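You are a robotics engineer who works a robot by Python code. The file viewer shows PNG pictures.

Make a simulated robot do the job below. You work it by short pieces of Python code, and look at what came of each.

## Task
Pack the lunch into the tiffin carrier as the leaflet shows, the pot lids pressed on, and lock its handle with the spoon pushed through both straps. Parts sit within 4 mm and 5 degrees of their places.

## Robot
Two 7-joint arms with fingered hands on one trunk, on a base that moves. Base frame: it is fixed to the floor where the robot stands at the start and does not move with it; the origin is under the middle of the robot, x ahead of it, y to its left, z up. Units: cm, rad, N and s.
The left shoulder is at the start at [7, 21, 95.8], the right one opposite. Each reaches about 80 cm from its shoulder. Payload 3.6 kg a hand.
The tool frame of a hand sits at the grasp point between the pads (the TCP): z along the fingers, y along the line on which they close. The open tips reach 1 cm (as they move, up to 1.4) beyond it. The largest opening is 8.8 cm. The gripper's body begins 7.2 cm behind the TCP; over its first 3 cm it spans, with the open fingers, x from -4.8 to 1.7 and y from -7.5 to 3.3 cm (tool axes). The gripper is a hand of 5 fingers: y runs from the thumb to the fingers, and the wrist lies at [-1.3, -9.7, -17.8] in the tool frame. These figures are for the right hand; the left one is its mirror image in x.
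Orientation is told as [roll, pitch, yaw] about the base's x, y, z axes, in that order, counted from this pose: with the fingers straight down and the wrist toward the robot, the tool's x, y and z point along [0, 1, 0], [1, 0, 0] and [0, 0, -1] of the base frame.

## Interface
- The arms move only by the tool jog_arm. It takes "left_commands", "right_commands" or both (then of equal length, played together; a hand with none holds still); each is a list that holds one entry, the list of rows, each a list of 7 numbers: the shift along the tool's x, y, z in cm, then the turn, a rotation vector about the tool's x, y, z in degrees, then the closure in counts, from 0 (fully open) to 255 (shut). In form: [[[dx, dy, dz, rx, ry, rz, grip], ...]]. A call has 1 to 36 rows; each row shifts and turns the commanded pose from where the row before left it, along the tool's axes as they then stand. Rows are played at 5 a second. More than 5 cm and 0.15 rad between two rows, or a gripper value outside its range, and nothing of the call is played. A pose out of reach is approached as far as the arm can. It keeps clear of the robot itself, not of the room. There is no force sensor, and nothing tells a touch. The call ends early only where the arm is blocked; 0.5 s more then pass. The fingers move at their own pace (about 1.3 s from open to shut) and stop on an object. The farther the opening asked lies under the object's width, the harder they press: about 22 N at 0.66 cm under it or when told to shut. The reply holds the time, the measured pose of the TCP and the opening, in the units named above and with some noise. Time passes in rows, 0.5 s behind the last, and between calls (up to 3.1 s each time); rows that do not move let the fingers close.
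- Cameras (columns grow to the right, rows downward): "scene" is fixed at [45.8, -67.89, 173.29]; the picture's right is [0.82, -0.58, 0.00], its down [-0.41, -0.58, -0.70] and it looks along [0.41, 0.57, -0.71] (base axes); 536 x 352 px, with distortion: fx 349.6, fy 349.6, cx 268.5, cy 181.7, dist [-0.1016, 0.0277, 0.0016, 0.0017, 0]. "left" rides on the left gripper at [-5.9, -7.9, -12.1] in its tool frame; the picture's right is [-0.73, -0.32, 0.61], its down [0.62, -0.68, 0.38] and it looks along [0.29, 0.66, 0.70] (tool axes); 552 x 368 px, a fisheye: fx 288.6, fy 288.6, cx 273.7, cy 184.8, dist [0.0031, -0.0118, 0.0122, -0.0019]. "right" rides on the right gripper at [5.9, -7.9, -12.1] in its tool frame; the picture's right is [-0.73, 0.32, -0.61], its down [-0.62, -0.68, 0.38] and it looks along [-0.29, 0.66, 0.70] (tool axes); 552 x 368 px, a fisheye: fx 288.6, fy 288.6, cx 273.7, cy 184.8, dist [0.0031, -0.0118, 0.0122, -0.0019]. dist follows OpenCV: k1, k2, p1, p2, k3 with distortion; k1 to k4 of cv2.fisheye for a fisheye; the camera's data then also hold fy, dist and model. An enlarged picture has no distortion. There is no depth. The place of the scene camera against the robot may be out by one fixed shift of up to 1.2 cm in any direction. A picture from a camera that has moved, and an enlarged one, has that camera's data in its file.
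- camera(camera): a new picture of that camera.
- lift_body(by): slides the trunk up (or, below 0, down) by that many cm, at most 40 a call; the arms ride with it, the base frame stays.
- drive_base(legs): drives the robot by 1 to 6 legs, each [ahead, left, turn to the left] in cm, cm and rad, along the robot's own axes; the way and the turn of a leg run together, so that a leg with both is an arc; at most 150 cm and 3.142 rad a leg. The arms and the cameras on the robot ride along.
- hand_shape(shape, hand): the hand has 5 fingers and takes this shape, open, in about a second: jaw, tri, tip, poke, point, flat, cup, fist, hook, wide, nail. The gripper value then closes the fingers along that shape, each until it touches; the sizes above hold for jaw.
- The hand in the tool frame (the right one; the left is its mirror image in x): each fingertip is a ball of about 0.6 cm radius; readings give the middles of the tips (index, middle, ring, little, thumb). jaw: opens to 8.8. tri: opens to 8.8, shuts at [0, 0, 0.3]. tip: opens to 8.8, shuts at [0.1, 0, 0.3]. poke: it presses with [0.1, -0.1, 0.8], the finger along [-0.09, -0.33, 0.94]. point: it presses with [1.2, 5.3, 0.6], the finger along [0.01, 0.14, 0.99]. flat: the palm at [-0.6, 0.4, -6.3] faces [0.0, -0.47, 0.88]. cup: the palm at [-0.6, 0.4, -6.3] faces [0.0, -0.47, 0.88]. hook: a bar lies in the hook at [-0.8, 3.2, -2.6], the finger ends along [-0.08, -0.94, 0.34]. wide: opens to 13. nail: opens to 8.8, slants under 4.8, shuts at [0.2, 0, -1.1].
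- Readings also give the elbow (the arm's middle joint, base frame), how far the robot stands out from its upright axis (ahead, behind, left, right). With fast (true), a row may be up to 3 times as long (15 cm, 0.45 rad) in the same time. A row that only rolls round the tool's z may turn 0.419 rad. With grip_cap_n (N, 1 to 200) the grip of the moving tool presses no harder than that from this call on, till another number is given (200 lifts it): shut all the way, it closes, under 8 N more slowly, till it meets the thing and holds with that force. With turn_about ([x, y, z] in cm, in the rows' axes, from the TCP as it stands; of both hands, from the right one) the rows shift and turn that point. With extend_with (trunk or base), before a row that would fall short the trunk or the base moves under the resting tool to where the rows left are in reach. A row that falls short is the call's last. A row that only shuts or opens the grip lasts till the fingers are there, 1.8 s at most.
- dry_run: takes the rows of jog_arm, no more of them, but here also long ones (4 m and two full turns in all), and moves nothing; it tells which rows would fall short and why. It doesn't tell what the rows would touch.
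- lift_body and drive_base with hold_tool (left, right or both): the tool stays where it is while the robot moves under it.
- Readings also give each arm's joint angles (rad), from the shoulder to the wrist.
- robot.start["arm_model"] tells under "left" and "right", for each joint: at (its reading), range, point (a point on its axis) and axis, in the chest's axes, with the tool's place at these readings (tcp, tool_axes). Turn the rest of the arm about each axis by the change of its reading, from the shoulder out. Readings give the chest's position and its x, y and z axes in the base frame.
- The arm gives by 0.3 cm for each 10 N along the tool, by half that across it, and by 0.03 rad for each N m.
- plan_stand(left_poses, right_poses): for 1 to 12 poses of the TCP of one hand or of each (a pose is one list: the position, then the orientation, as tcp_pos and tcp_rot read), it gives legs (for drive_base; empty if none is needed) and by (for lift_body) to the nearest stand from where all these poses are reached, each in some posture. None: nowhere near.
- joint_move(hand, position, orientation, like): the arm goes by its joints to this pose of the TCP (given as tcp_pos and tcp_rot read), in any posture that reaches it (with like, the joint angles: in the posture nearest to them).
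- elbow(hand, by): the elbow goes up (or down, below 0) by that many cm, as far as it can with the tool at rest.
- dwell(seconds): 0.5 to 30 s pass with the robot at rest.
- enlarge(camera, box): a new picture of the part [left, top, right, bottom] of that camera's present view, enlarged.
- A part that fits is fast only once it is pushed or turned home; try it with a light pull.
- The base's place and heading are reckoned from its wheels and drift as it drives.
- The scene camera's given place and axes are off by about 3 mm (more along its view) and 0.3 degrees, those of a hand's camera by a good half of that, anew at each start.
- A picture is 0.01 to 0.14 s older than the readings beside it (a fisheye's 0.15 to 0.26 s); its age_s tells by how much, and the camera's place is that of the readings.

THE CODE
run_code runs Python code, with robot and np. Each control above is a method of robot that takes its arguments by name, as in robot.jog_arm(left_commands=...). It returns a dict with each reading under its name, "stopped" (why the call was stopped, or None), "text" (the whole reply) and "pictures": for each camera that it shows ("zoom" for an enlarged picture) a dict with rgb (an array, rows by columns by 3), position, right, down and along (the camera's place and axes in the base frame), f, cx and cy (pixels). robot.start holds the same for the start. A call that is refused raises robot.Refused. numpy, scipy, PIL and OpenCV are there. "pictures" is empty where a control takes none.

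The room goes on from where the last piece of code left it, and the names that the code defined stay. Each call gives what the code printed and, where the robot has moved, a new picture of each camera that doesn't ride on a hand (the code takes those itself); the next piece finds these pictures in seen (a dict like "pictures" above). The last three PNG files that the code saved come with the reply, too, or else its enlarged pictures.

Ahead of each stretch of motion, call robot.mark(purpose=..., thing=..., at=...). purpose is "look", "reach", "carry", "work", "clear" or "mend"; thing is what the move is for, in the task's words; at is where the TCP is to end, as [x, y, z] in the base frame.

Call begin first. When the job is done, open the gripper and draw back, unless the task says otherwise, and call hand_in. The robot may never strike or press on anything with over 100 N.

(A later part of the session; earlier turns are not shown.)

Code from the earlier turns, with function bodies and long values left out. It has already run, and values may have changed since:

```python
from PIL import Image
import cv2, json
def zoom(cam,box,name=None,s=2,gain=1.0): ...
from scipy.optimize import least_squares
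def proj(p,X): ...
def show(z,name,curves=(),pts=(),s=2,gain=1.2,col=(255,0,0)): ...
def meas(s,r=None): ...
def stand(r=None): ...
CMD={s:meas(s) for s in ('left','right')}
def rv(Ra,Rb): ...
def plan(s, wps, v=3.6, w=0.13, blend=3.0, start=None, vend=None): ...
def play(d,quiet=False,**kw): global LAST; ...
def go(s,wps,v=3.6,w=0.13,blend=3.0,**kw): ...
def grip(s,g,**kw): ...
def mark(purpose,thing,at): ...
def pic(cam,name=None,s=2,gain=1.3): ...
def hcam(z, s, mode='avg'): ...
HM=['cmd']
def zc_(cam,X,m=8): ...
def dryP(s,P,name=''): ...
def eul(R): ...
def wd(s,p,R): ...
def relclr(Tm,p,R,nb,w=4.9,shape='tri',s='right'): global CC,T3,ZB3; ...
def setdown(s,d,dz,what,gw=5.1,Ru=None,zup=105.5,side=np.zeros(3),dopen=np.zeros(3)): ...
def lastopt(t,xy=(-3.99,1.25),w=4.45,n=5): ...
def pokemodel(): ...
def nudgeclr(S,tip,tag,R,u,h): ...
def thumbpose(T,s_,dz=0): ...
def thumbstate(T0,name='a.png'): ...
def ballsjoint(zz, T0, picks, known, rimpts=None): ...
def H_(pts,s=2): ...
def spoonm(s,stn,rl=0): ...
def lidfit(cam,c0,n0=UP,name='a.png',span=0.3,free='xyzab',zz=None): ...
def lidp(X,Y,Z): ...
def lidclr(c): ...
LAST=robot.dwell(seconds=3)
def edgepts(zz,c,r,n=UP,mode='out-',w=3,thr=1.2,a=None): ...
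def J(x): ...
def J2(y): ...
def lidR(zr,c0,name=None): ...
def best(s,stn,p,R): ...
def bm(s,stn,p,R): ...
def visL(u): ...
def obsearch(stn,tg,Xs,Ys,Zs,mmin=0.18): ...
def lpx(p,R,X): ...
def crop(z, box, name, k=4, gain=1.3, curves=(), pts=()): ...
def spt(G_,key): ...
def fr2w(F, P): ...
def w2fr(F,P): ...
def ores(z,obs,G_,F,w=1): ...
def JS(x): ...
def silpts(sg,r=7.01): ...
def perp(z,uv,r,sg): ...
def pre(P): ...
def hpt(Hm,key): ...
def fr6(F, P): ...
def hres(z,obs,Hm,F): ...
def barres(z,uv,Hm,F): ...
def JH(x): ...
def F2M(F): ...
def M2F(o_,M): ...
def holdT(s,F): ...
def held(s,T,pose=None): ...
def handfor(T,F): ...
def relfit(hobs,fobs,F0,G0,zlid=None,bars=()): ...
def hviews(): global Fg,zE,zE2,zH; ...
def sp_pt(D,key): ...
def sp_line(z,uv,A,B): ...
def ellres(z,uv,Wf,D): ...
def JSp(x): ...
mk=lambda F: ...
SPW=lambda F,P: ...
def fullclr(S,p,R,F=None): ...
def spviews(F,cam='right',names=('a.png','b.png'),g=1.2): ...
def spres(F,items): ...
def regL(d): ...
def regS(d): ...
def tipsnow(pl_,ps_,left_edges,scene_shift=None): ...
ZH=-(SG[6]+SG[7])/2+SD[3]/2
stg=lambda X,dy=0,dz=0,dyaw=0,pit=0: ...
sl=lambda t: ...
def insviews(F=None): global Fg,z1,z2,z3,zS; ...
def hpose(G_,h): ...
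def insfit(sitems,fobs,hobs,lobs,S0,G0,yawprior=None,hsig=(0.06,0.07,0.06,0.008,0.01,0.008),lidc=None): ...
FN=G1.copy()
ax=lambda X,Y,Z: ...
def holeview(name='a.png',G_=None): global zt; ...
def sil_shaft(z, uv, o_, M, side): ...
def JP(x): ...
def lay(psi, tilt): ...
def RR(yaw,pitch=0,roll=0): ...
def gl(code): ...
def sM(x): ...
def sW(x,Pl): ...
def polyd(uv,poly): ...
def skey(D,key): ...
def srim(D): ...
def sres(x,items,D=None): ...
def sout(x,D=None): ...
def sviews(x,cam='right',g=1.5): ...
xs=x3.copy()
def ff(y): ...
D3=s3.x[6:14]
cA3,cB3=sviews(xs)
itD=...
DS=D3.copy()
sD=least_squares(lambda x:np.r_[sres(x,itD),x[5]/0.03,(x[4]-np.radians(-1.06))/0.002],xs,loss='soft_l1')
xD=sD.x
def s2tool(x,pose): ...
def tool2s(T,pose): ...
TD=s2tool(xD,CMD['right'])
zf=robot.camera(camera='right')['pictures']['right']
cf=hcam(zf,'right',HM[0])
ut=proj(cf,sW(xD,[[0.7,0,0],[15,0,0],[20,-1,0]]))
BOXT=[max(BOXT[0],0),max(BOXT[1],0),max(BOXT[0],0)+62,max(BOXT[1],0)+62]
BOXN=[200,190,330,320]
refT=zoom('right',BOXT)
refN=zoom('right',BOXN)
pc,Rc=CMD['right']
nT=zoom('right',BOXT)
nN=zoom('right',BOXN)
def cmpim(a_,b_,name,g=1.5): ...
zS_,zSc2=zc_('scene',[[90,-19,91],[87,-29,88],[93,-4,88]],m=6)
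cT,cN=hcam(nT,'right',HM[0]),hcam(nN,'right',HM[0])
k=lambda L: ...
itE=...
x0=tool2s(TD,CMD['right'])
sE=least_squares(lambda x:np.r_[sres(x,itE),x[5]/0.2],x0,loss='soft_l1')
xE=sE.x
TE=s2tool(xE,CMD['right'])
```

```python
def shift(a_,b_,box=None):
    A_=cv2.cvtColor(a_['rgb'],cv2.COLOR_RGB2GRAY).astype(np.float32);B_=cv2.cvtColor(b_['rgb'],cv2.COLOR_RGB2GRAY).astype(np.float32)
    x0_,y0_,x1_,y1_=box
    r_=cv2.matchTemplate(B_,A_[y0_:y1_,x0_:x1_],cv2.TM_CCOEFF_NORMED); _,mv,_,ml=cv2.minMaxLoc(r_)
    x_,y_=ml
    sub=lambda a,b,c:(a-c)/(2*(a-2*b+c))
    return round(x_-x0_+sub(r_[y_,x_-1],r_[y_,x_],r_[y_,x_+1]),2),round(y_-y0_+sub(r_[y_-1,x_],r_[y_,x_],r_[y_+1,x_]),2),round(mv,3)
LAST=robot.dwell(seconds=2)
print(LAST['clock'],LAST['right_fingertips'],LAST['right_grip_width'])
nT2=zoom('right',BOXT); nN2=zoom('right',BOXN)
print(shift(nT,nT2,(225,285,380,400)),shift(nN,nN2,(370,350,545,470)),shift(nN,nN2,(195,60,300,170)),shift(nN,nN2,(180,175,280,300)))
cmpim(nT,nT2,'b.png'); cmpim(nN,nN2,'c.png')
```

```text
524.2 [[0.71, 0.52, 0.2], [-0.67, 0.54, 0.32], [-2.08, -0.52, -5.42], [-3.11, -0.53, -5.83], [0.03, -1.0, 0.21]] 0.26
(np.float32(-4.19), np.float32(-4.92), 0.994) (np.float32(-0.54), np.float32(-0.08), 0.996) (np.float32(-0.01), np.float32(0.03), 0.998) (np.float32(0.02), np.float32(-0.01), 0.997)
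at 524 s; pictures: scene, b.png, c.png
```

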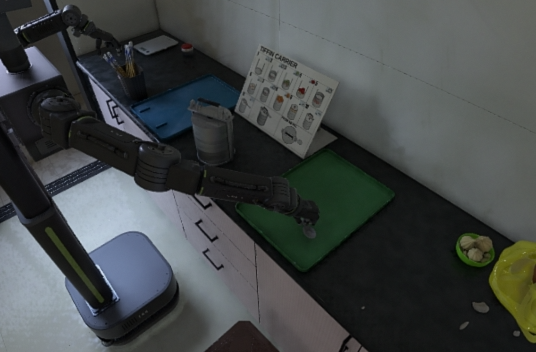

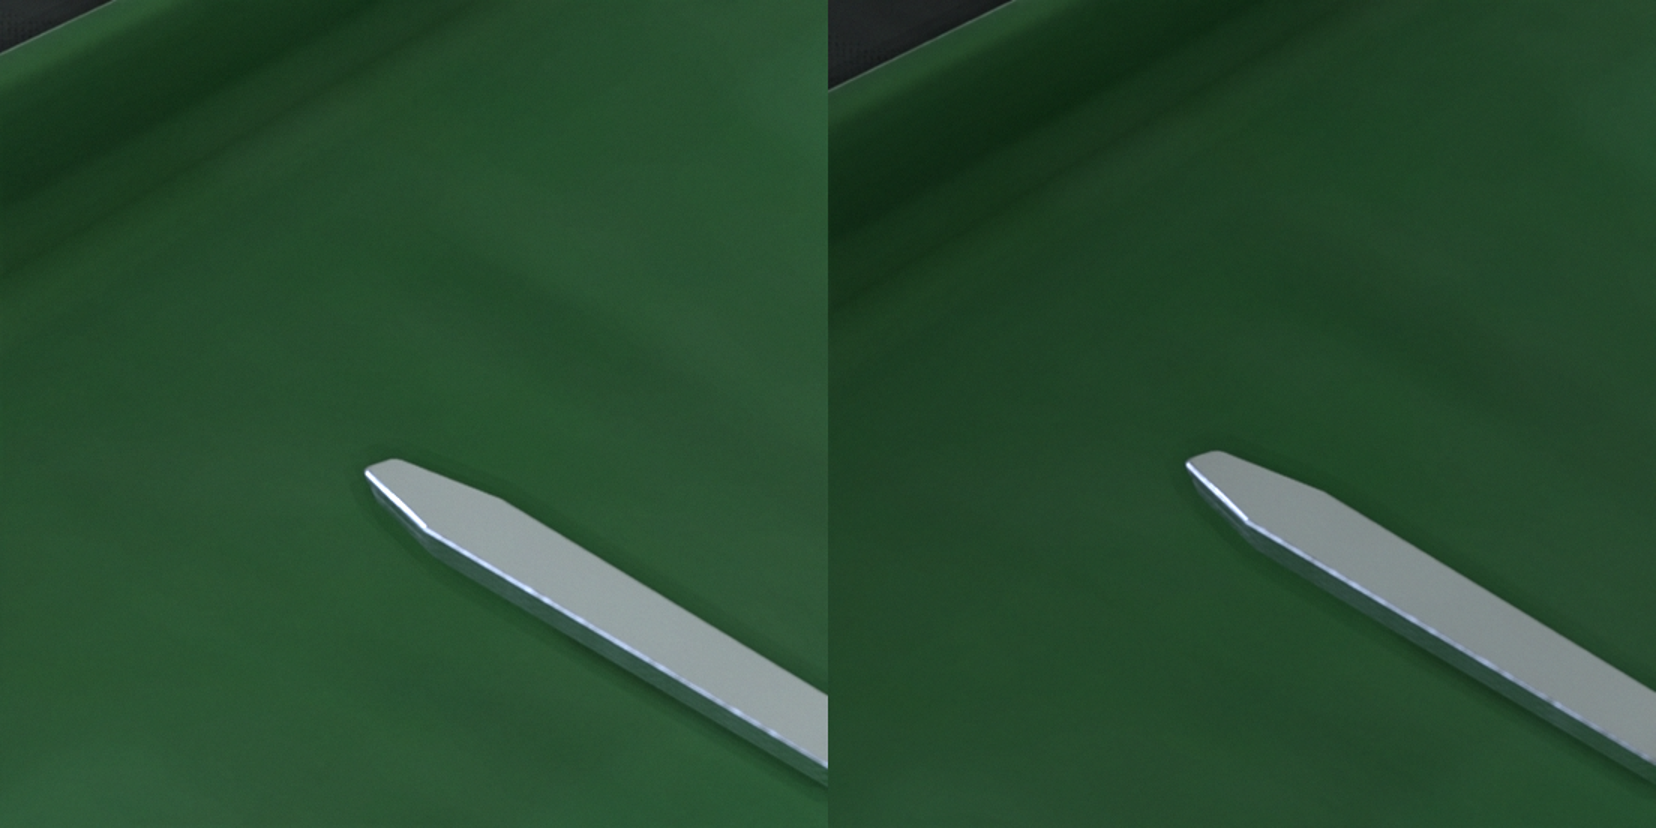

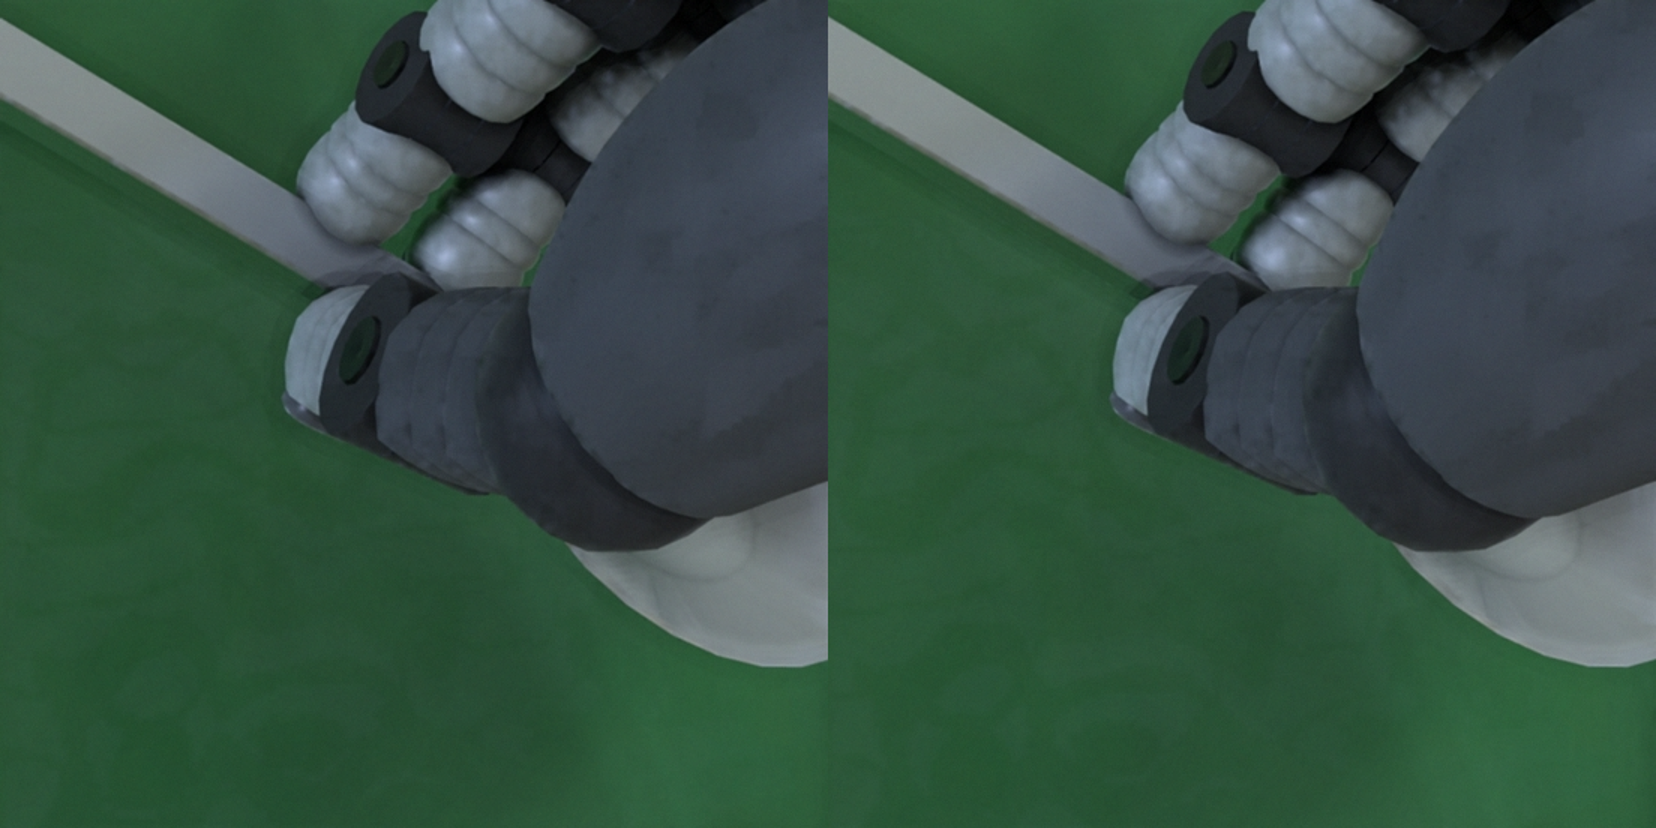

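```python
cT,cN=hcam(nT2,'right',HM[0]),hcam(nN2,'right',HM[0])
itE2=[]
for z_,kind,key,uv,wt in itE[:-1]:
    tipv=z_['f']>2000
    d_=np.array([-8.4,-9.8]) if tipv else np.array([-1.0,-0.2])
    if tipv and kind=='e': d_=d_*0.88
    itE2.append((cT if tipv else cN,kind,key,[tuple(np.array(u_)+d_) for u_ in uv],wt))
sE=least_squares(lambda x:np.r_[sres(x,itE2),x[5]/0.2],xE,loss='soft_l1'); xE=sE.x
TE=s2tool(xE,CMD['right']); print(xE[:3],np.degrees(xE[3:]),TE)
def cpose(X,Y=0,Z=None,dyaw=0,pit=0,roll=0,F=None):
    F=FN if F is None else F
    Z=ZH if Z is None else Z
    return np.r_[np.ravel(fr2w(F,np.array([[X,Y,Z]]))),F[3]+np.radians(dyaw),np.radians(pit),np.radians(roll)]
def hand4(T,x):
    R_=sM(x)@T[1].T
    return x[:3]-R_@T[0],R_
print(fr2w(FN,np.array([[1,0,0.]]))-FN[:3],fr2w(FN,np.array([[0,1,0.]]))-FN[:3])
for X in (9.3,0,-7.3):
    p_,R_=hand4(TE,cpose(X)); print(X,np.round(p_,2),np.round(np.degrees(eul(R_)),1),bm('right',stand(),p_,R_),wd('right',p_,R_))
zl=robot.camera(camera='left')['pictures']['left']; cl=hcam(zl,'left',HM[0])
pl0,Rl0=CMD['left']
CLp=Rl0.T@(cl['position']-pl0); CLax={k_:Rl0.T@cl[k_] for k_ in('right','down','along')}
def lcam(p_,R_):
    c_=dict(cl); c_['position']=p_+R_@CLp
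    for k_ in CLax: c_[k_]=R_@CLax[k_]
    return c_
tg=fr2w(FN,np.array([[7.3,0,-2],[-7.3,0,-2],[20,0,-2],[-9.5,0,-2.]]))
res=[]
for camF in ([-20,-18,0],[-24,-20,0.5],[-24,-16,0],[-28,-20,1],[-20,-22,1]):
    cp=np.ravel(fr2w(FN,np.array([camF],float)))
    for yaw in (-40,-30,-20,-10,0):
        for pit in (15,25,35,45):
            for rol in (-20,-10,0,10):
                R_=RR(yaw,pit,rol); p_=cp-R_@CLp
                uv=proj(lcam(p_,R_),tg)
                if uv[:,1].min()<25 or uv[:,0].max()>520: continue
                ok=all((u_[0]>350) or (u_[1]<105) or (u_[0]>300 and u_[1]<150) for u_ in uv)
                if not ok: continue
                tipd=np.linalg.norm((p_+R_@[0,4.5,0.5])[:2]-FN[:2])
                res.append((round(np.degrees(np.linalg.norm(rv(Rl0,R_))),0),camF,yaw,pit,rol,np.round(p_,1),round(tipd,1),np.round(uv).astype(int).tolist()))
res.sort(key=lambda r:r[0])
for r_ in res[:25]:
    R_=RR(*r_[2:5]); print(r_,round(bm('left',stand(),r_[5],R_),2),round(wd('left',r_[5],R_),1))
```

```text
[122.831 -79.021  -2.42 ] [ -29.28   -30.999 -265.277] (array([-50.498,  46.961,  90.233]), array([[-0.814, -0.508, -0.281],
       [-0.204, -0.202,  0.958],
       [-0.544,  0.837,  0.061]]))
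[[ 0.425 -0.905  0.   ]] [[0.905 0.425 0.   ]]
9.3 [ 16.06 -36.76  39.45] [-102.2  -73.3  159.9] 0 123.86589571650941
0 [ 12.1  -28.34  39.45] [-102.2  -73.3  159.9] 0 120.08137226639263
-7.3 [  9.   -21.73  39.45] [-102.2  -73.3  159.9] 0 117.54162938471127
(np.float64(32.0), [-24, -20, 0.5], -10, 25, -20, array([72.1, 38.8, 97.8]), np.float64(16.1), [[340, 45], [261, 87], [378, 27], [244, 98]]) 0.14 27.8
(np.float64(32.0), [-24, -16, 0], -20, 25, -20, array([75.4, 38.3, 97.3]), np.float64(13.2), [[318, 50], [243, 93], [350, 33], [226, 104]]) 0.26 31.0
(np.float64(32.0), [-28, -20, 1], -10, 25, -20, array([70.4, 42.5, 98.3]), np.float64(19.9), [[356, 41], [290, 77], [388, 26], [276, 85]]) 0.02 24.5
(np.float64(35.0), [-28, -20, 1], -20, 35, 0, array([ 72.1,  44.2, 101.6]), np.float64(20.2), [[372, 52], [322, 105], [396, 27], [311, 117]]) 0 23.5
(np.float64(36.0), [-28, -20, 1], -10, 35, -10, array([ 71.8,  44.5, 100.9]), np.float64(21.0), [[396, 54], [338, 99], [424, 33], [325, 109]]) 0 23.6
(np.float64(37.0), [-28, -20, 1], -30, 35, 10, array([ 72.5,  43.8, 102.6]), np.float64(19.3), [[353, 59], [312, 120], [373, 30], [303, 133]]) 0 23.5
(np.float64(41.0), [-24, -20, 0.5], 0, 35, -20, array([ 73.4,  41.1, 100.1]), np.float64(17.7), [[408, 69], [329, 111], [445, 51], [312, 121]]) 0.11 27.1
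(np.float64(41.0), [-24, -16, 0], 0, 35, -20, array([77. , 42.8, 99.6]), np.float64(17.4), [[433, 57], [358, 96], [465, 41], [340, 105]]) 0.18 28.9
(np.float64(41.0), [-28, -20, 1], 0, 35, -20, array([ 71.7,  44.7, 100.6]), np.float64(21.7), [[423, 66], [359, 101], [454, 49], [345, 109]]) 0 23.8
(np.float64(46.0), [-24, -20, 0.5], -10, 45, 0, array([ 74.2,  43. , 103.5]), np.float64(18.8), [[431, 67], [368, 130], [459, 37], [354, 144]]) 0.08 26.3
(np.float64(46.0), [-24, -16, 0], -10, 45, -10, array([ 78. ,  42.5, 102.4]), np.float64(16.5), [[430, 83], [364, 136], [458, 61], [348, 148]]) 0.18 28.9
(np.float64(46.0), [-28, -20, 1], -20, 45, 10, array([ 72.7,  46.2, 104.9]), np.float64(21.9), [[426, 57], [383, 117], [446, 28], [373, 130]]) 0 22.7
(np.float64(46.0), [-28, -20, 1], -10, 45, -10, array([ 72.7,  44.4, 103.4]), np.float64(20.7), [[423, 94], [366, 141], [450, 72], [353, 151]]) 0 23.7
(np.float64(46.0), [-28, -20, 1], -10, 45, 0, array([ 72.5,  46.6, 104. ]), np.float64(22.7), [[444, 59], [394, 112], [468, 33], [382, 124]]) 0 22.9
(np.float64(48.0), [-24, -20, 0.5], 0, 45, -10, array([ 74. ,  43.3, 102.9]), np.float64(19.6), [[451, 74], [381, 128], [484, 49], [365, 140]]) 0.09 26.6
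(np.float64(48.0), [-24, -16, 0], 0, 45, -10, array([ 77.6,  45. , 102.4]), np.float64(19.6), [[473, 57], [407, 109], [502, 35], [390, 121]]) 0.15 28.2
(np.float64(48.0), [-28, -20, 1], 0, 45, -10, array([ 72.3,  47. , 103.4]), np.float64(23.6), [[465, 68], [408, 114], [493, 46], [396, 124]]) 0 23.1
(np.float64(49.0), [-24, -16, 0], 0, 45, -20, array([ 77.9,  42.8, 102.1]), np.float64(17.3), [[452, 95], [379, 139], [482, 77], [362, 149]]) 0.19 29.1
(np.float64(49.0), [-28, -20, 1], 0, 45, -20, array([ 72.6,  44.7, 103.1]), np.float64(21.4), [[443, 105], [380, 144], [472, 87], [367, 152]]) 0 24.0
at 524 s; pictures: none, as the robot has not moved
```

```python
itE2=[]
for i_,(z_,kind,key,uv,wt) in enumerate(itE[:-1]):
    tipv=i_<8
    d_=np.array([-8.4,-9.8]) if tipv else np.array([-1.0,-0.2])
    if tipv and kind=='e': d_=d_*0.88
    itE2.append((cT if tipv else cN,kind,key,[tuple(np.array(u_)+d_) for u_ in uv],wt))
sE=least_squares(lambda x:np.r_[sres(x,itE2),x[5]/0.2],tool2s(TD,CMD['right']),loss='soft_l1'); xE=sE.x
TE=s2tool(xE,CMD['right']); print(xE[:3],np.degrees(xE[3:]),TE,np.round(sE.fun,1),cT['f'])
for X in (9.3,0,-7.3):
    p_,R_=hand4(TE,cpose(X)); print(X,np.round(p_,2),np.round(np.degrees(eul(R_)),1),bm('right',stand(),p_,R_),wd('right',p_,R_))
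tg=fr2w(FN,np.array([[7.3,0,-2],[-7.3,0,-2],[15,0,-2],[-9.5,0,-2.]]))
res=[]
for camF in ([-20,-18,0],[-22,-18,0],[-18,-22,0],[-20,-22,0],[-16,-20,0]):
    cp=np.ravel(fr2w(FN,np.array([camF],float)))
    for yaw in (-30,-20,-10,0,10):
        for pit in (25,35,45):
            for rol in (-30,-20,-10,0):
                R_=RR(yaw,pit,rol); p_=cp-R_@CLp
                uv=proj(lcam(p_,R_),tg)
                if uv[:,1].min()<25 or uv[:,0].max()>520: continue
                ok=all((u_[0]>340) or (u_[1]<110) or (u_[0]>290 and u_[1]<155) for u_ in uv)
                if not ok: continue
                tipd=np.linalg.norm((p_+R_@[0,4.5,0.5])[:2]-FN[:2])
                if tipd<13: continue
                m_=bm('left',stand(),p_,R_)
                if m_<0.18: continue
                res.append((round(np.degrees(np.linalg.norm(rv(Rl0,R_))),0),camF,yaw,pit,rol,np.round(p_,1),round(tipd,1),np.round(uv).astype(int).tolist(),round(m_,2)))
res.sort(key=lambda r:r[0])
for r_ in res[:16]: print(r_)
```

```text
[93.683 -4.115 88.151] [-11.705  -3.68    2.735] (array([17.016, -1.145,  1.964]), array([[-0.993,  0.061,  0.102],
       [ 0.066,  0.997,  0.043],
       [-0.099,  0.05 , -0.994]])) [-0.3  0.2  0.  -0.3  0.3  0.1 -0.3  0.1  0.4  0.1 -0.3  0.1  0.   0.9 -2.6  0.4  1.8  0.2 -0.4 -0.5 -0.3 -0.2  0.3  0.2] 834.6
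9.3 [ 98.91   2.54 104.37] [ 5.9 -2.5 21.3] 0.4402172263824249 53.684418652168674
0 [ 94.96  10.96 104.37] [ 5.9 -2.5 21.3] 0.35300288580646955 46.44915099947092
-7.3 [ 91.86  17.57 104.37] [ 5.9 -2.5 21.3] 0.32662625734487216 41.352332890899476
(np.float64(32.0), [-22, -18, 0], -10, 25, -20, array([74.7, 37.9, 97.3]), np.float64(13.6), [[344, 40], [257, 86], [370, 28], [237, 98]], np.float64(0.24))
(np.float64(40.0), [-22, -18, 0], 0, 25, -30, array([74.7, 37.8, 97.2]), np.float64(14.0), [[377, 55], [283, 84], [405, 47], [262, 92]], np.float64(0.24))
(np.float64(40.0), [-20, -22, 0], 0, 25, -30, array([71.9, 34.3, 97.2]), np.float64(13.7), [[340, 61], [238, 96], [374, 52], [216, 104]], np.float64(0.25))
(np.float64(41.0), [-22, -18, 0], 0, 35, -20, array([76. , 40.1, 99.6]), np.float64(15.5), [[412, 65], [325, 110], [437, 52], [306, 120]], np.float64(0.21))
(np.float64(43.0), [-20, -18, 0], 10, 25, -30, array([75.5, 38.2, 97.2]), np.float64(14.5), [[419, 49], [313, 78], [450, 43], [289, 85]], np.float64(0.27))
(np.float64(43.0), [-22, -18, 0], 10, 25, -30, array([74.7, 40. , 97.2]), np.float64(16.5), [[428, 47], [333, 72], [457, 42], [311, 78]], np.float64(0.21))
(np.float64(43.0), [-18, -22, 0], 10, 25, -30, array([72.8, 34.7, 97.2]), np.float64(13.7), [[380, 55], [267, 88], [417, 46], [244, 96]], np.float64(0.22))
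(np.float64(43.0), [-20, -22, 0], 10, 25, -30, array([71.9, 36.5, 97.2]), np.float64(15.5), [[391, 52], [287, 81], [425, 45], [265, 88]], np.float64(0.23))
(np.float64(45.0), [-20, -18, 0], 10, 35, -20, array([76.4, 40.7, 99.6]), np.float64(16.4), [[451, 52], [353, 99], [479, 39], [331, 110]], np.float64(0.25))
(np.float64(45.0), [-22, -18, 0], 10, 35, -20, array([75.6, 42.5, 99.6]), np.float64(18.4), [[459, 48], [372, 90], [485, 36], [352, 100]], np.float64(0.19))
(np.float64(45.0), [-20, -22, 0], 10, 35, -20, array([72.8, 39. , 99.6]), np.float64(17.0), [[424, 60], [328, 106], [455, 46], [308, 116]], np.float64(0.19))
(np.float64(48.0), [-20, -18, 0], 0, 45, -10, array([ 77.5,  40.6, 102.4]), np.float64(15.5), [[447, 75], [361, 139], [472, 56], [341, 154]], np.float64(0.25))
(np.float64(48.0), [-20, -18, 0], 10, 35, -30, array([76.9, 38.4, 99.6]), np.float64(14.1), [[430, 88], [328, 123], [460, 79], [305, 132]], np.float64(0.28))
(np.float64(48.0), [-22, -18, 0], 0, 45, -10, array([ 76.6,  42.4, 102.4]), np.float64(17.5), [[454, 69], [377, 127], [477, 52], [359, 141]], np.float64(0.18))
(np.float64(48.0), [-22, -18, 0], 10, 35, -30, array([76. , 40.2, 99.6]), np.float64(16.1), [[439, 85], [347, 116], [466, 77], [326, 124]], np.float64(0.22))
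(np.float64(51.0), [-20, -18, 0], 10, 45, -10, array([ 76.6,  43.1, 102.4]), np.float64(18.7), [[490, 49], [403, 113], [515, 30], [383, 127]], np.float64(0.24))
at 524 s; pictures: none, as the robot has not moved
```

```python
RLk=RR(-3,30,-22); cpL=np.ravel(fr2w(FN,np.array([[-22,-19,0.]]))); pLk=cpL-RLk@CLp
print(pLk,bm('left',stand(),pLk,RLk),np.round(proj(lcam(pLk,RLk),tg)))
pv,Rv=hand4(TE,cpose(15.5,0,ZH)); pe,Re_=hand4(TE,cpose(10.3,0,ZH+0.05))
pc,Rc=CMD['right']
PR=plan('right',[(pc+[0.6,0.8,3.5],Rc,255),(pv,Rv,255),(pe,Re_,255)],v=2.4,w=0.08,blend=2.5)
PL=plan('left',[(np.array([71.0,66,107.0]),RR(-11,12,-9),81),(pLk,RLk,81)],v=3.0,w=0.1,blend=6)
print(len(PR),len(PL))
for p_,R_,g_ in PR[::2]+[PR[-1]]:
    t_=p_+R_@TE[0]; print(np.round(p_,1),np.round(t_,1),np.round(np.ravel(w2fr(FN,t_[None])),1))
for p_,R_,g_ in PL[::2]+[PL[-1]]:
    print(np.round(p_,1),round(np.linalg.norm((p_+R_@[0,4.5,0.5])[:2]-FN[:2]),1),round(bm('left',stand(),p_,R_),2))
dryP('right',PR,'R');dryP('left',PL,'L')
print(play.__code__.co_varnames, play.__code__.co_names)
```

```text
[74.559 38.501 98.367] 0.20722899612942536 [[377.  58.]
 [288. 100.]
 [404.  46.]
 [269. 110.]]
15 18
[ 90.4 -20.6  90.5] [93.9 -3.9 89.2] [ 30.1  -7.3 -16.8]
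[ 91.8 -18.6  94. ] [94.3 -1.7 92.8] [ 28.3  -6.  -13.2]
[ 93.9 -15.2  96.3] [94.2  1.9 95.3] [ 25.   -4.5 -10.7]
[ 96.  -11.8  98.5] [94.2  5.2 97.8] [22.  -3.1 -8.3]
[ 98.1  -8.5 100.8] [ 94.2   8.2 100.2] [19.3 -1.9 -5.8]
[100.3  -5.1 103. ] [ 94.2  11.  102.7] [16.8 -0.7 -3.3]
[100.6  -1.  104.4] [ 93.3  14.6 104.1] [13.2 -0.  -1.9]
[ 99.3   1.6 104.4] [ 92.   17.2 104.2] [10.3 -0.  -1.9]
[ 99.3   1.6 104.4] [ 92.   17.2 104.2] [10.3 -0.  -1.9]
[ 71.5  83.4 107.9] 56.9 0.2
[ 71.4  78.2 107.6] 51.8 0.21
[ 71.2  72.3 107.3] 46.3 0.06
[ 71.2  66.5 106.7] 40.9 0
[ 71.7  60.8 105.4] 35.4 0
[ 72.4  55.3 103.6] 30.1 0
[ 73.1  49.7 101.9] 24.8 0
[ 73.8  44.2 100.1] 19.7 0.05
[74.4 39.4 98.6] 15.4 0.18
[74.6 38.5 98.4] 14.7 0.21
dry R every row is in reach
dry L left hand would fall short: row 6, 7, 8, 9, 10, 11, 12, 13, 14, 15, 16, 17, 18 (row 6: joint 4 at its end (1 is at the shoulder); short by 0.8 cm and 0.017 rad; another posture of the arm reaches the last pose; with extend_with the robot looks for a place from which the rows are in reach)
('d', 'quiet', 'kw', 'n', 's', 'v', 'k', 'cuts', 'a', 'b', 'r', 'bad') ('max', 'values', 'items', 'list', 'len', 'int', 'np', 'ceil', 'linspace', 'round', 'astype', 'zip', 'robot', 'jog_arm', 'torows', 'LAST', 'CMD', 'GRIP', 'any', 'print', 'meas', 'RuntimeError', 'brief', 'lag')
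at 524 s; pictures: scene
```

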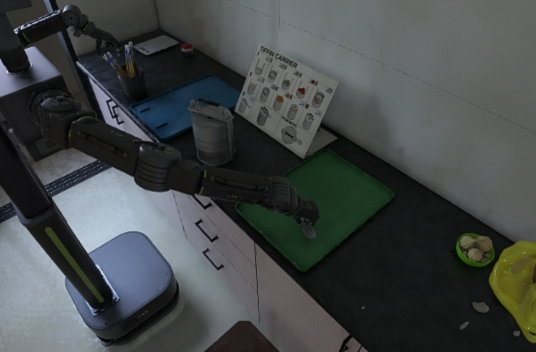

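```python
PL=plan('left',[(np.array([79.5,71,107.0]),RR(-13,7,-5),81),(np.array([81,53,101.0]),RR(-7,21,-15),81),(pLk,RLk,81)],v=3.2,w=0.1,blend=7)
print(len(PL))
for p_,R_,g_ in PL[::2]+[PL[-1]]:
    print(np.round(p_,1),round(np.linalg.norm((p_+R_@[0,4.5,0.5])[:2]-FN[:2]),1),round(bm('left',stand(),p_,R_),2),round(wd('left',p_,R_),1))
dryP('left',PL,'L')
```

```text
18
[ 72.1  83.6 107.9] 56.9 0.19 34.3
[ 74.9  78.9 107.6] 51.8 0.18 33.0
[ 77.8  73.4 107. ] 46.1 0.26 32.0
[ 79.6  67.6 105.8] 40.2 0.25 30.7
[ 80.3  61.6 103.9] 34.4 0.19 29.2
[ 80.5  55.7 102. ] 28.6 0.17 28.7
[ 79.3  49.7 100.5] 23.0 0.16 28.3
[77.  44.  99.4] 18.2 0.16 28.3
[74.9 39.3 98.5] 15.1 0.2 29.3
[74.6 38.5 98.4] 14.7 0.21 29.6
dry L every row is in reach
at 524 s; pictures: scene
```

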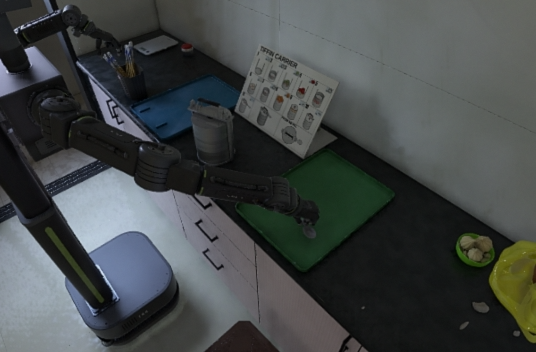

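```python
mark('carry','spoon',pe)
play({'right':PR})
print(LAST['right_fingertips'])
mark('look','spoon and strap holes',pLk)
play({'left':PL})
zl=pic('left','b.png'); zr=pic('right','c.png')
```

```text
t 528.5 stopped None chest [34.47, 42.39, 122.43]
  right [99.11, 1.76, 104.37] [6.0, -2.8, 21.4] w 0.27 q [1.6, 1.16, -1.65, 1.09, 1.98, -0.92, -0.44] elb [61.0, -3.06, 122.57]
  lag [-0.23  0.12 -0.05] [ 0.19 -0.21  0.03]
[[0.69, 0.52, 0.32], [-0.68, 0.64, 0.44], [-2.09, -0.35, -5.44], [-3.1, -0.37, -5.94], [-0.14, -0.96, 0.15]]
t 533.1 stopped None chest [34.55, 42.14, 122.09]
  left [74.67, 38.24, 98.4] [-22.2, -30.1, -3.1] w 6.01 q [0.84, 0.41, -1.54, 2.3, -0.29, -1.41, 1.62] elb [59.48, 76.1, 102.57]
  lag [ 0.11 -0.26  0.03] [-0.16 -0.13 -0.18]
at 533 s; pictures: scene, b.png, c.png
```

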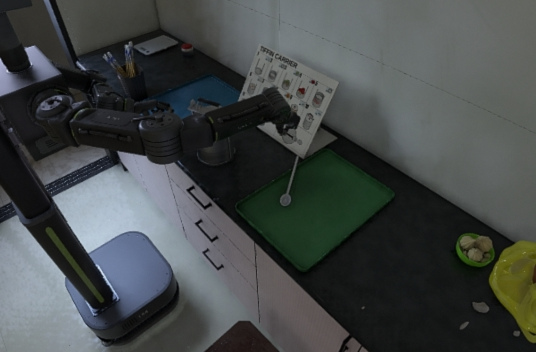

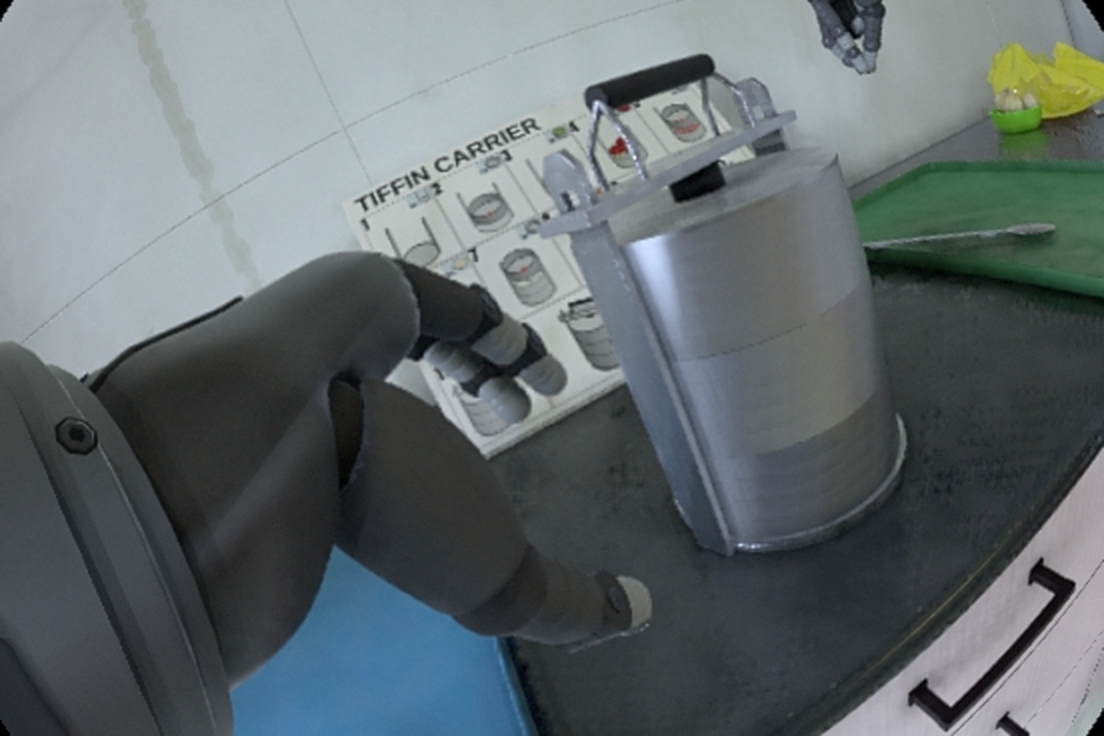

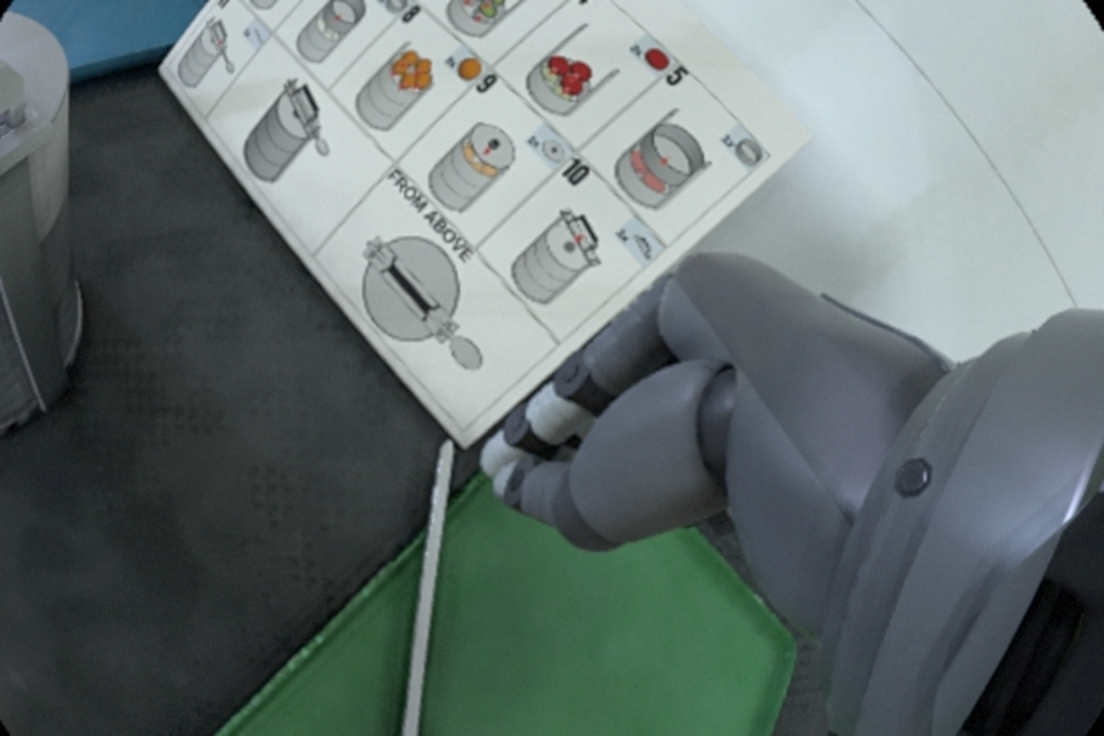

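```python
print(LAST['right_grip_width'],LAST['right_fingertips'],meas('right')[0])
zS_,zSc=zc_('scene',[[88,-10,86],[109,4,88]],m=8); show(zS_,'a.png',gain=1.5)
zRr=zoom('right',[130,205,293,368]); cR=hcam(zRr,'right',HM[0]); show(cR,'b.png',gain=1.5)
zLl=zoom('left',[425,85,545,165]); cL=hcam(zLl,'left',HM[0]); show(cL,'c.png',gain=1.5)
```

```text
0.01 [[0.72, -0.02, 0.31], [-0.73, 0.27, 0.15], [-2.09, -0.35, -5.44], [-3.1, -0.37, -5.94], [-0.01, -0.28, 0.04]] [ 99.2    1.39 104.44]
at 533 s; pictures: a.png, b.png, c.png
```

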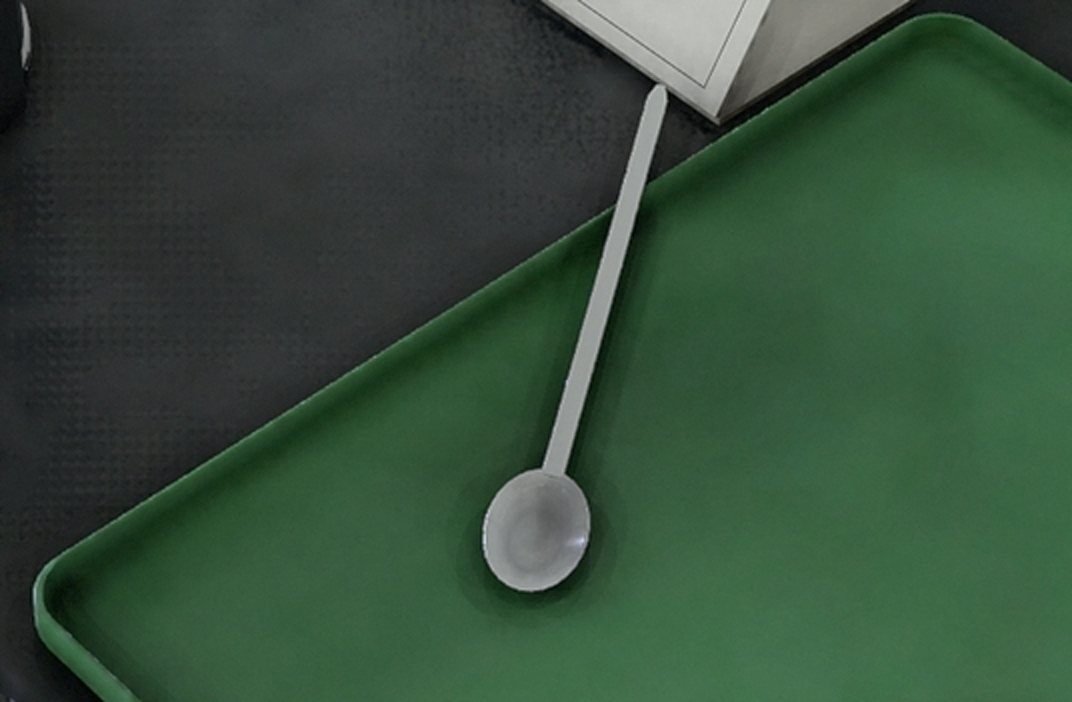

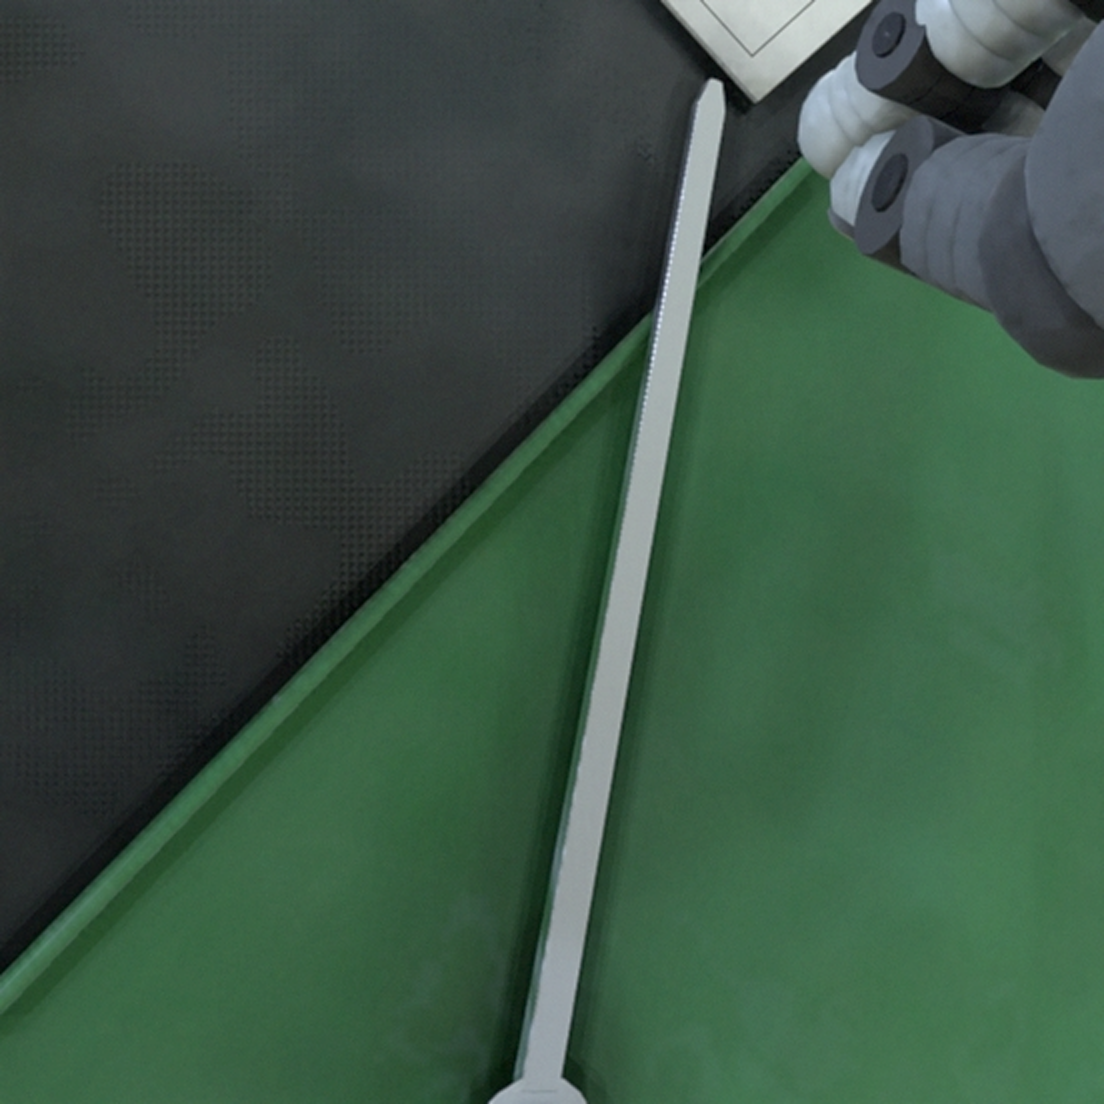

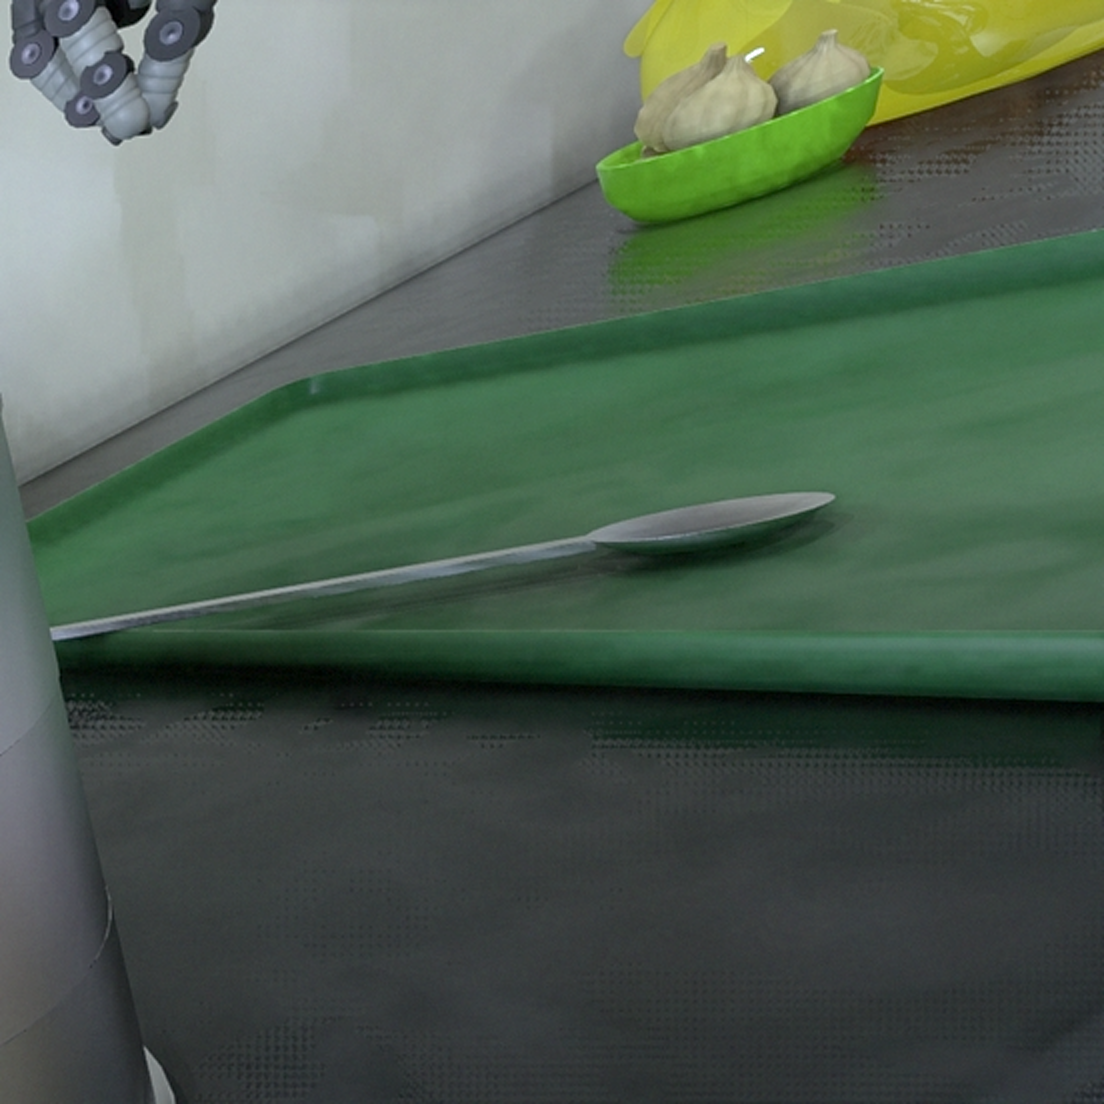

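```python
iS=[(zSc,'p','ftT',[(655,87)],.4),(zSc,'p','btT',[(663,87)],.4),(zSc,'p','ftS',[(647,100)],.2),(zSc,'p','btS',[(667,102)],.2),(zSc,'p','ftJ',[(544,468)],.4),(zSc,'p','btJ',[(565,473)],.4),(zSc,'b',None,[(530,591),(560,582),(583,556),(590,523),(585,494),(570,476),(535,469),(508,480),(488,507),(483,540),(490,568),(508,586)],.6)]
iR=[(cR,'p','ftT',[(706,82)],.4),(cR,'p','btT',[(717,80)],.4),(cR,'p','ftS',[(695,104)],.3),(cR,'p','btS',[(726,102)],.3),(cR,'p','ftJ',[(523,1078)],.4),(cR,'p','btJ',[(562,1078)],.4),(cR,'e','bt',[(702,260),(660,500),(610,790)],.5),(cR,'e','fb',[(622,520),(566,790)],.3)]
iL=[(cL,'b',None,[(835,496),(620,521),(680,506),(750,495),(800,492),(620,541),(680,536),(750,523),(810,507)],.5),(cL,'e','bt',[(55,627),(300,582),(580,535)],.6),(cL,'e','fb',[(55,641),(300,597),(590,549)],.6)]
def ff(y):
    x=y[:6]
    return np.r_[sres(x,iR),sres(x+np.r_[y[6:9],0,0,0],iS),sres(x+np.r_[y[9:12],0,0,0],iL),y[6:9]/0.2,y[9:12]/0.25]
s5=least_squares(ff,np.r_[107,3,88,np.radians(-55),0.07,0,np.zeros(6)],loss='soft_l1'); xF=s5.x[:6]
print(xF[:3],np.degrees(xF[3:]),s5.x[6:],np.round(s5.fun,1))
print(sW(xF,[[17.2,0,-0.167],[15.5,0,-0.167],[21.15,0,0],[4.5,0,-0.335]]))
for s_g in (17.2,):
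  for pit in (0,):
    Rg=RR(np.degrees(xF[3])-3.3); pg=sW(xF,[s_g,0,-0.167])[0]+[0,0,0.3]
    print(pg,bm('right',stand(),pg,Rg),wd('right',pg,Rg),pg+Rg@[5.9,-7.9,-12.1],pg+Rg@[-1.3,-9.7,-17.8])
zL2,cL2=zc_('left',sW(xF,[[15,0,0],[24,0,0]]),m=5); show(cL2,'c.png',gain=1.6)
```

```text
[109.713   4.561  87.454] [-50.037   3.325  27.642] [-0.224  0.033 -0.053 -0.161 -0.034 -0.066] [ 1.7 -0.6  0.9  0.8  1.4 -0.4 -0.5  1.7  1.5  0.5 -0.6 -0.2 -1.1 -0.8 -0.5 -0.7  0.3  0.4 -0.5  0.   0.2  0.1 -0.6 -0.2  0.1  0.  -0.2 -0.6  0.7 -0.3 -1.
  0.5  1.5  2.3  1.5 -1.  -0.4  1.2  2.2  2.7  1.6 -0.4 -1.1 -1.6 -1.3 -0.5 -1.  -1.7 -1.5 -0.9 -0.7 -1.8 -1.7  1.7  0.7  0.8 -1.1  0.2 -0.3 -0.6 -0.1 -0.3]
[[ 96.509  -6.403  86.309]
 [ 97.809  -5.313  86.407]
 [ 93.529  -9.001  86.227]
 [106.183   1.805  86.897]]
[96.509 -6.403 86.609] 0.4510723085499313 53.8244425418447 [96.524  3.457 98.709] [ 89.674   0.602 104.409]
at 533 s; pictures: c.png
```

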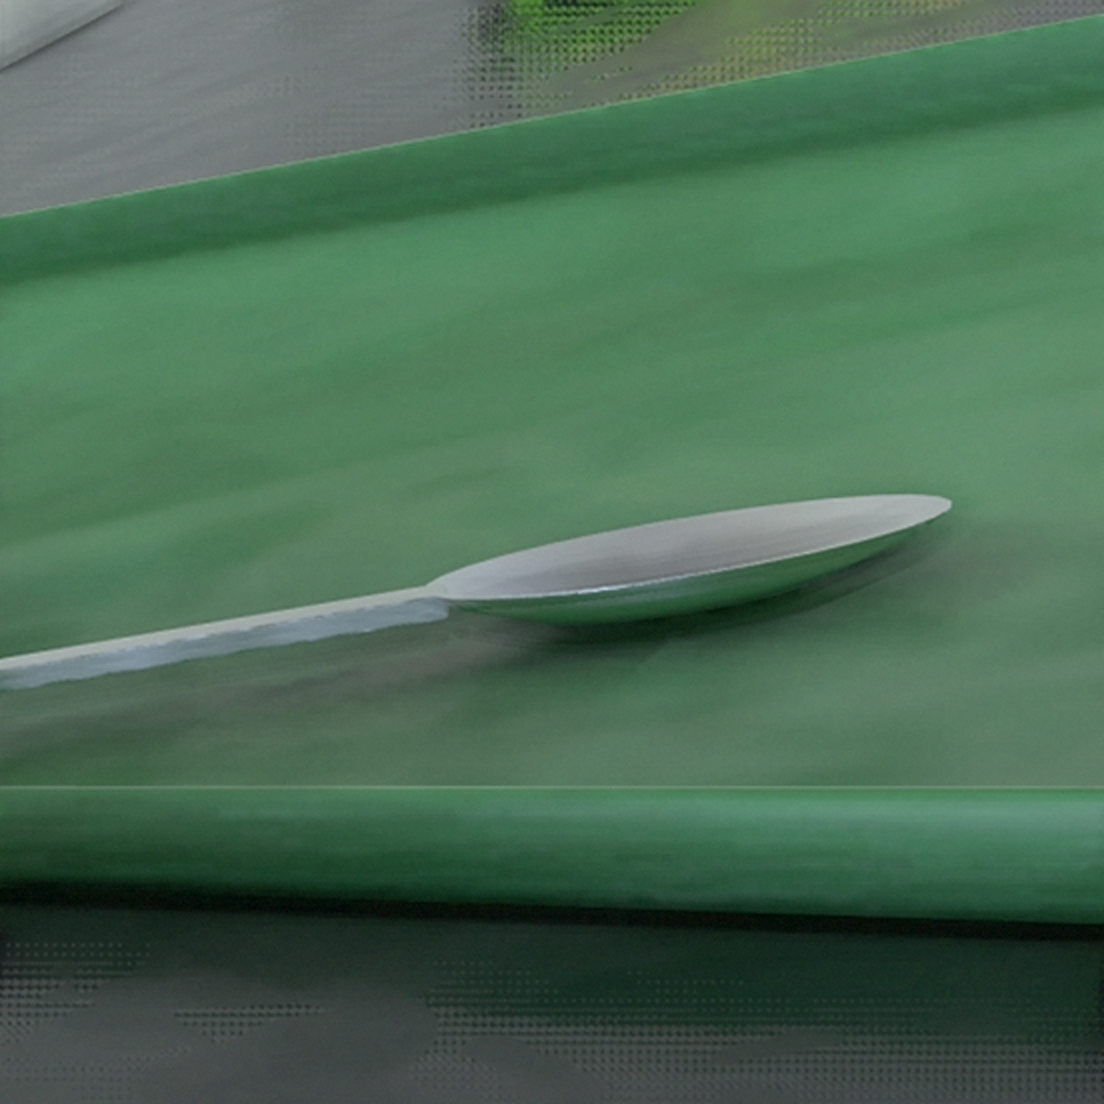

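```python
iL2=[(cL2,'b',None,[(951,504),(470,566),(560,541),(680,518),(800,502),(900,494),(480,598),(600,591),(720,573),(850,542),(920,519)],.4),(cL2,'e','bt',[(2,659),(200,624),(420,586)],.6),(cL2,'e','fb',[(2,689),(200,656),(440,616)],.4),(cL2,'e','ft',[(2,671),(200,636),(430,598)],.3)]
def ff(y,sr):
    x=y[:6]
    return np.r_[sres(x,iR),sres(x+np.r_[y[6:9],0,0,0],iS),sres(x+np.r_[y[9:12],0,0,0],iL[1:]+iL2),y[6:9]/0.2,y[9:12]/0.25,x[5]/sr]
y0=s5.x.copy(); y0[5]=0
s5=least_squares(ff,y0,args=(0.001,),loss='linear'); s5=least_squares(ff,s5.x,args=(0.1,),loss='soft_l1'); xF=s5.x[:6]
print(xF[:3],np.degrees(xF[3:]),s5.x[6:],np.round(s5.fun,1))
print(sW(xF,[[17.2,0,-0.167],[15.5,0,-0.167],[21.15,0,0],[4.5,0,-0.335]]))
# bowl depth from the side silhouette
xl=xF+np.r_[s5.x[9:12],0,0,0]
uu,vv=np.meshgrid(np.linspace(0,2*np.pi,60),np.linspace(0,np.pi/2,14))
for dep in (0.7,0.8,0.9,1.0):
    Pb=np.c_[(DS[5]+DS[6]*np.cos(uu)*np.cos(vv)).ravel(),(DS[7]*np.sin(uu)*np.cos(vv)).ravel(),(0.03-dep*np.sin(vv)).ravel()]
    uv=2*proj(cL2,sW(xl,Pb))+0.5
    print(dep,[round(uv[np.abs(uv[:,0]-u_)<12,1].max()) for u_ in (520,600,700,800)], round(sW(xF,Pb)[:,2].min(),2))
show(cL2,'c.png',curves=sout(xl),gain=1.6)
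```

```text
[109.68    4.606  87.428] [-49.98    3.295   4.038] [-0.204  0.018 -0.051 -0.127 -0.056 -0.058] [ 0.8 -0.5  0.7  0.6  0.4 -0.2 -0.3  1.4  0.   0.1 -0.1  0.  -0.8 -0.3  0.  -0.9  0.2  0.1 -0.3 -0.   0.  -0.1 -0.3 -0.2 -0.1 -0.3  0.3 -0.4  0.2  0.4  0.4
  0.3 -0.2  0.3  0.4  0.2  0.6  0.5  0.1  0.5  0.6  0.2 -0.7 -0.4  0.5 -0.5 -0.5  0.3 -0.3 -0.2 -0.2 -0.3 -0.1  0.1  0.5  0.4 -0.3 -0.6  0.2 -0.1 -0.2 -0.1
 -0.2 -0.2  0.3  0.   0.2 -1.   0.1 -0.3 -0.5 -0.2 -0.2  0.7]
[[ 96.529  -6.421  86.273]
 [ 97.829  -5.329  86.371]
 [ 93.509  -8.972  86.212]
 [106.239   1.748  86.836]]
0.7 [616, 613, 600, 581] 85.52
0.8 [620, 618, 606, 586] 85.42
0.9 [625, 624, 612, 590] 85.33
1.0 [630, 629, 619, 595] 85.23
at 533 s; pictures: c.png
```

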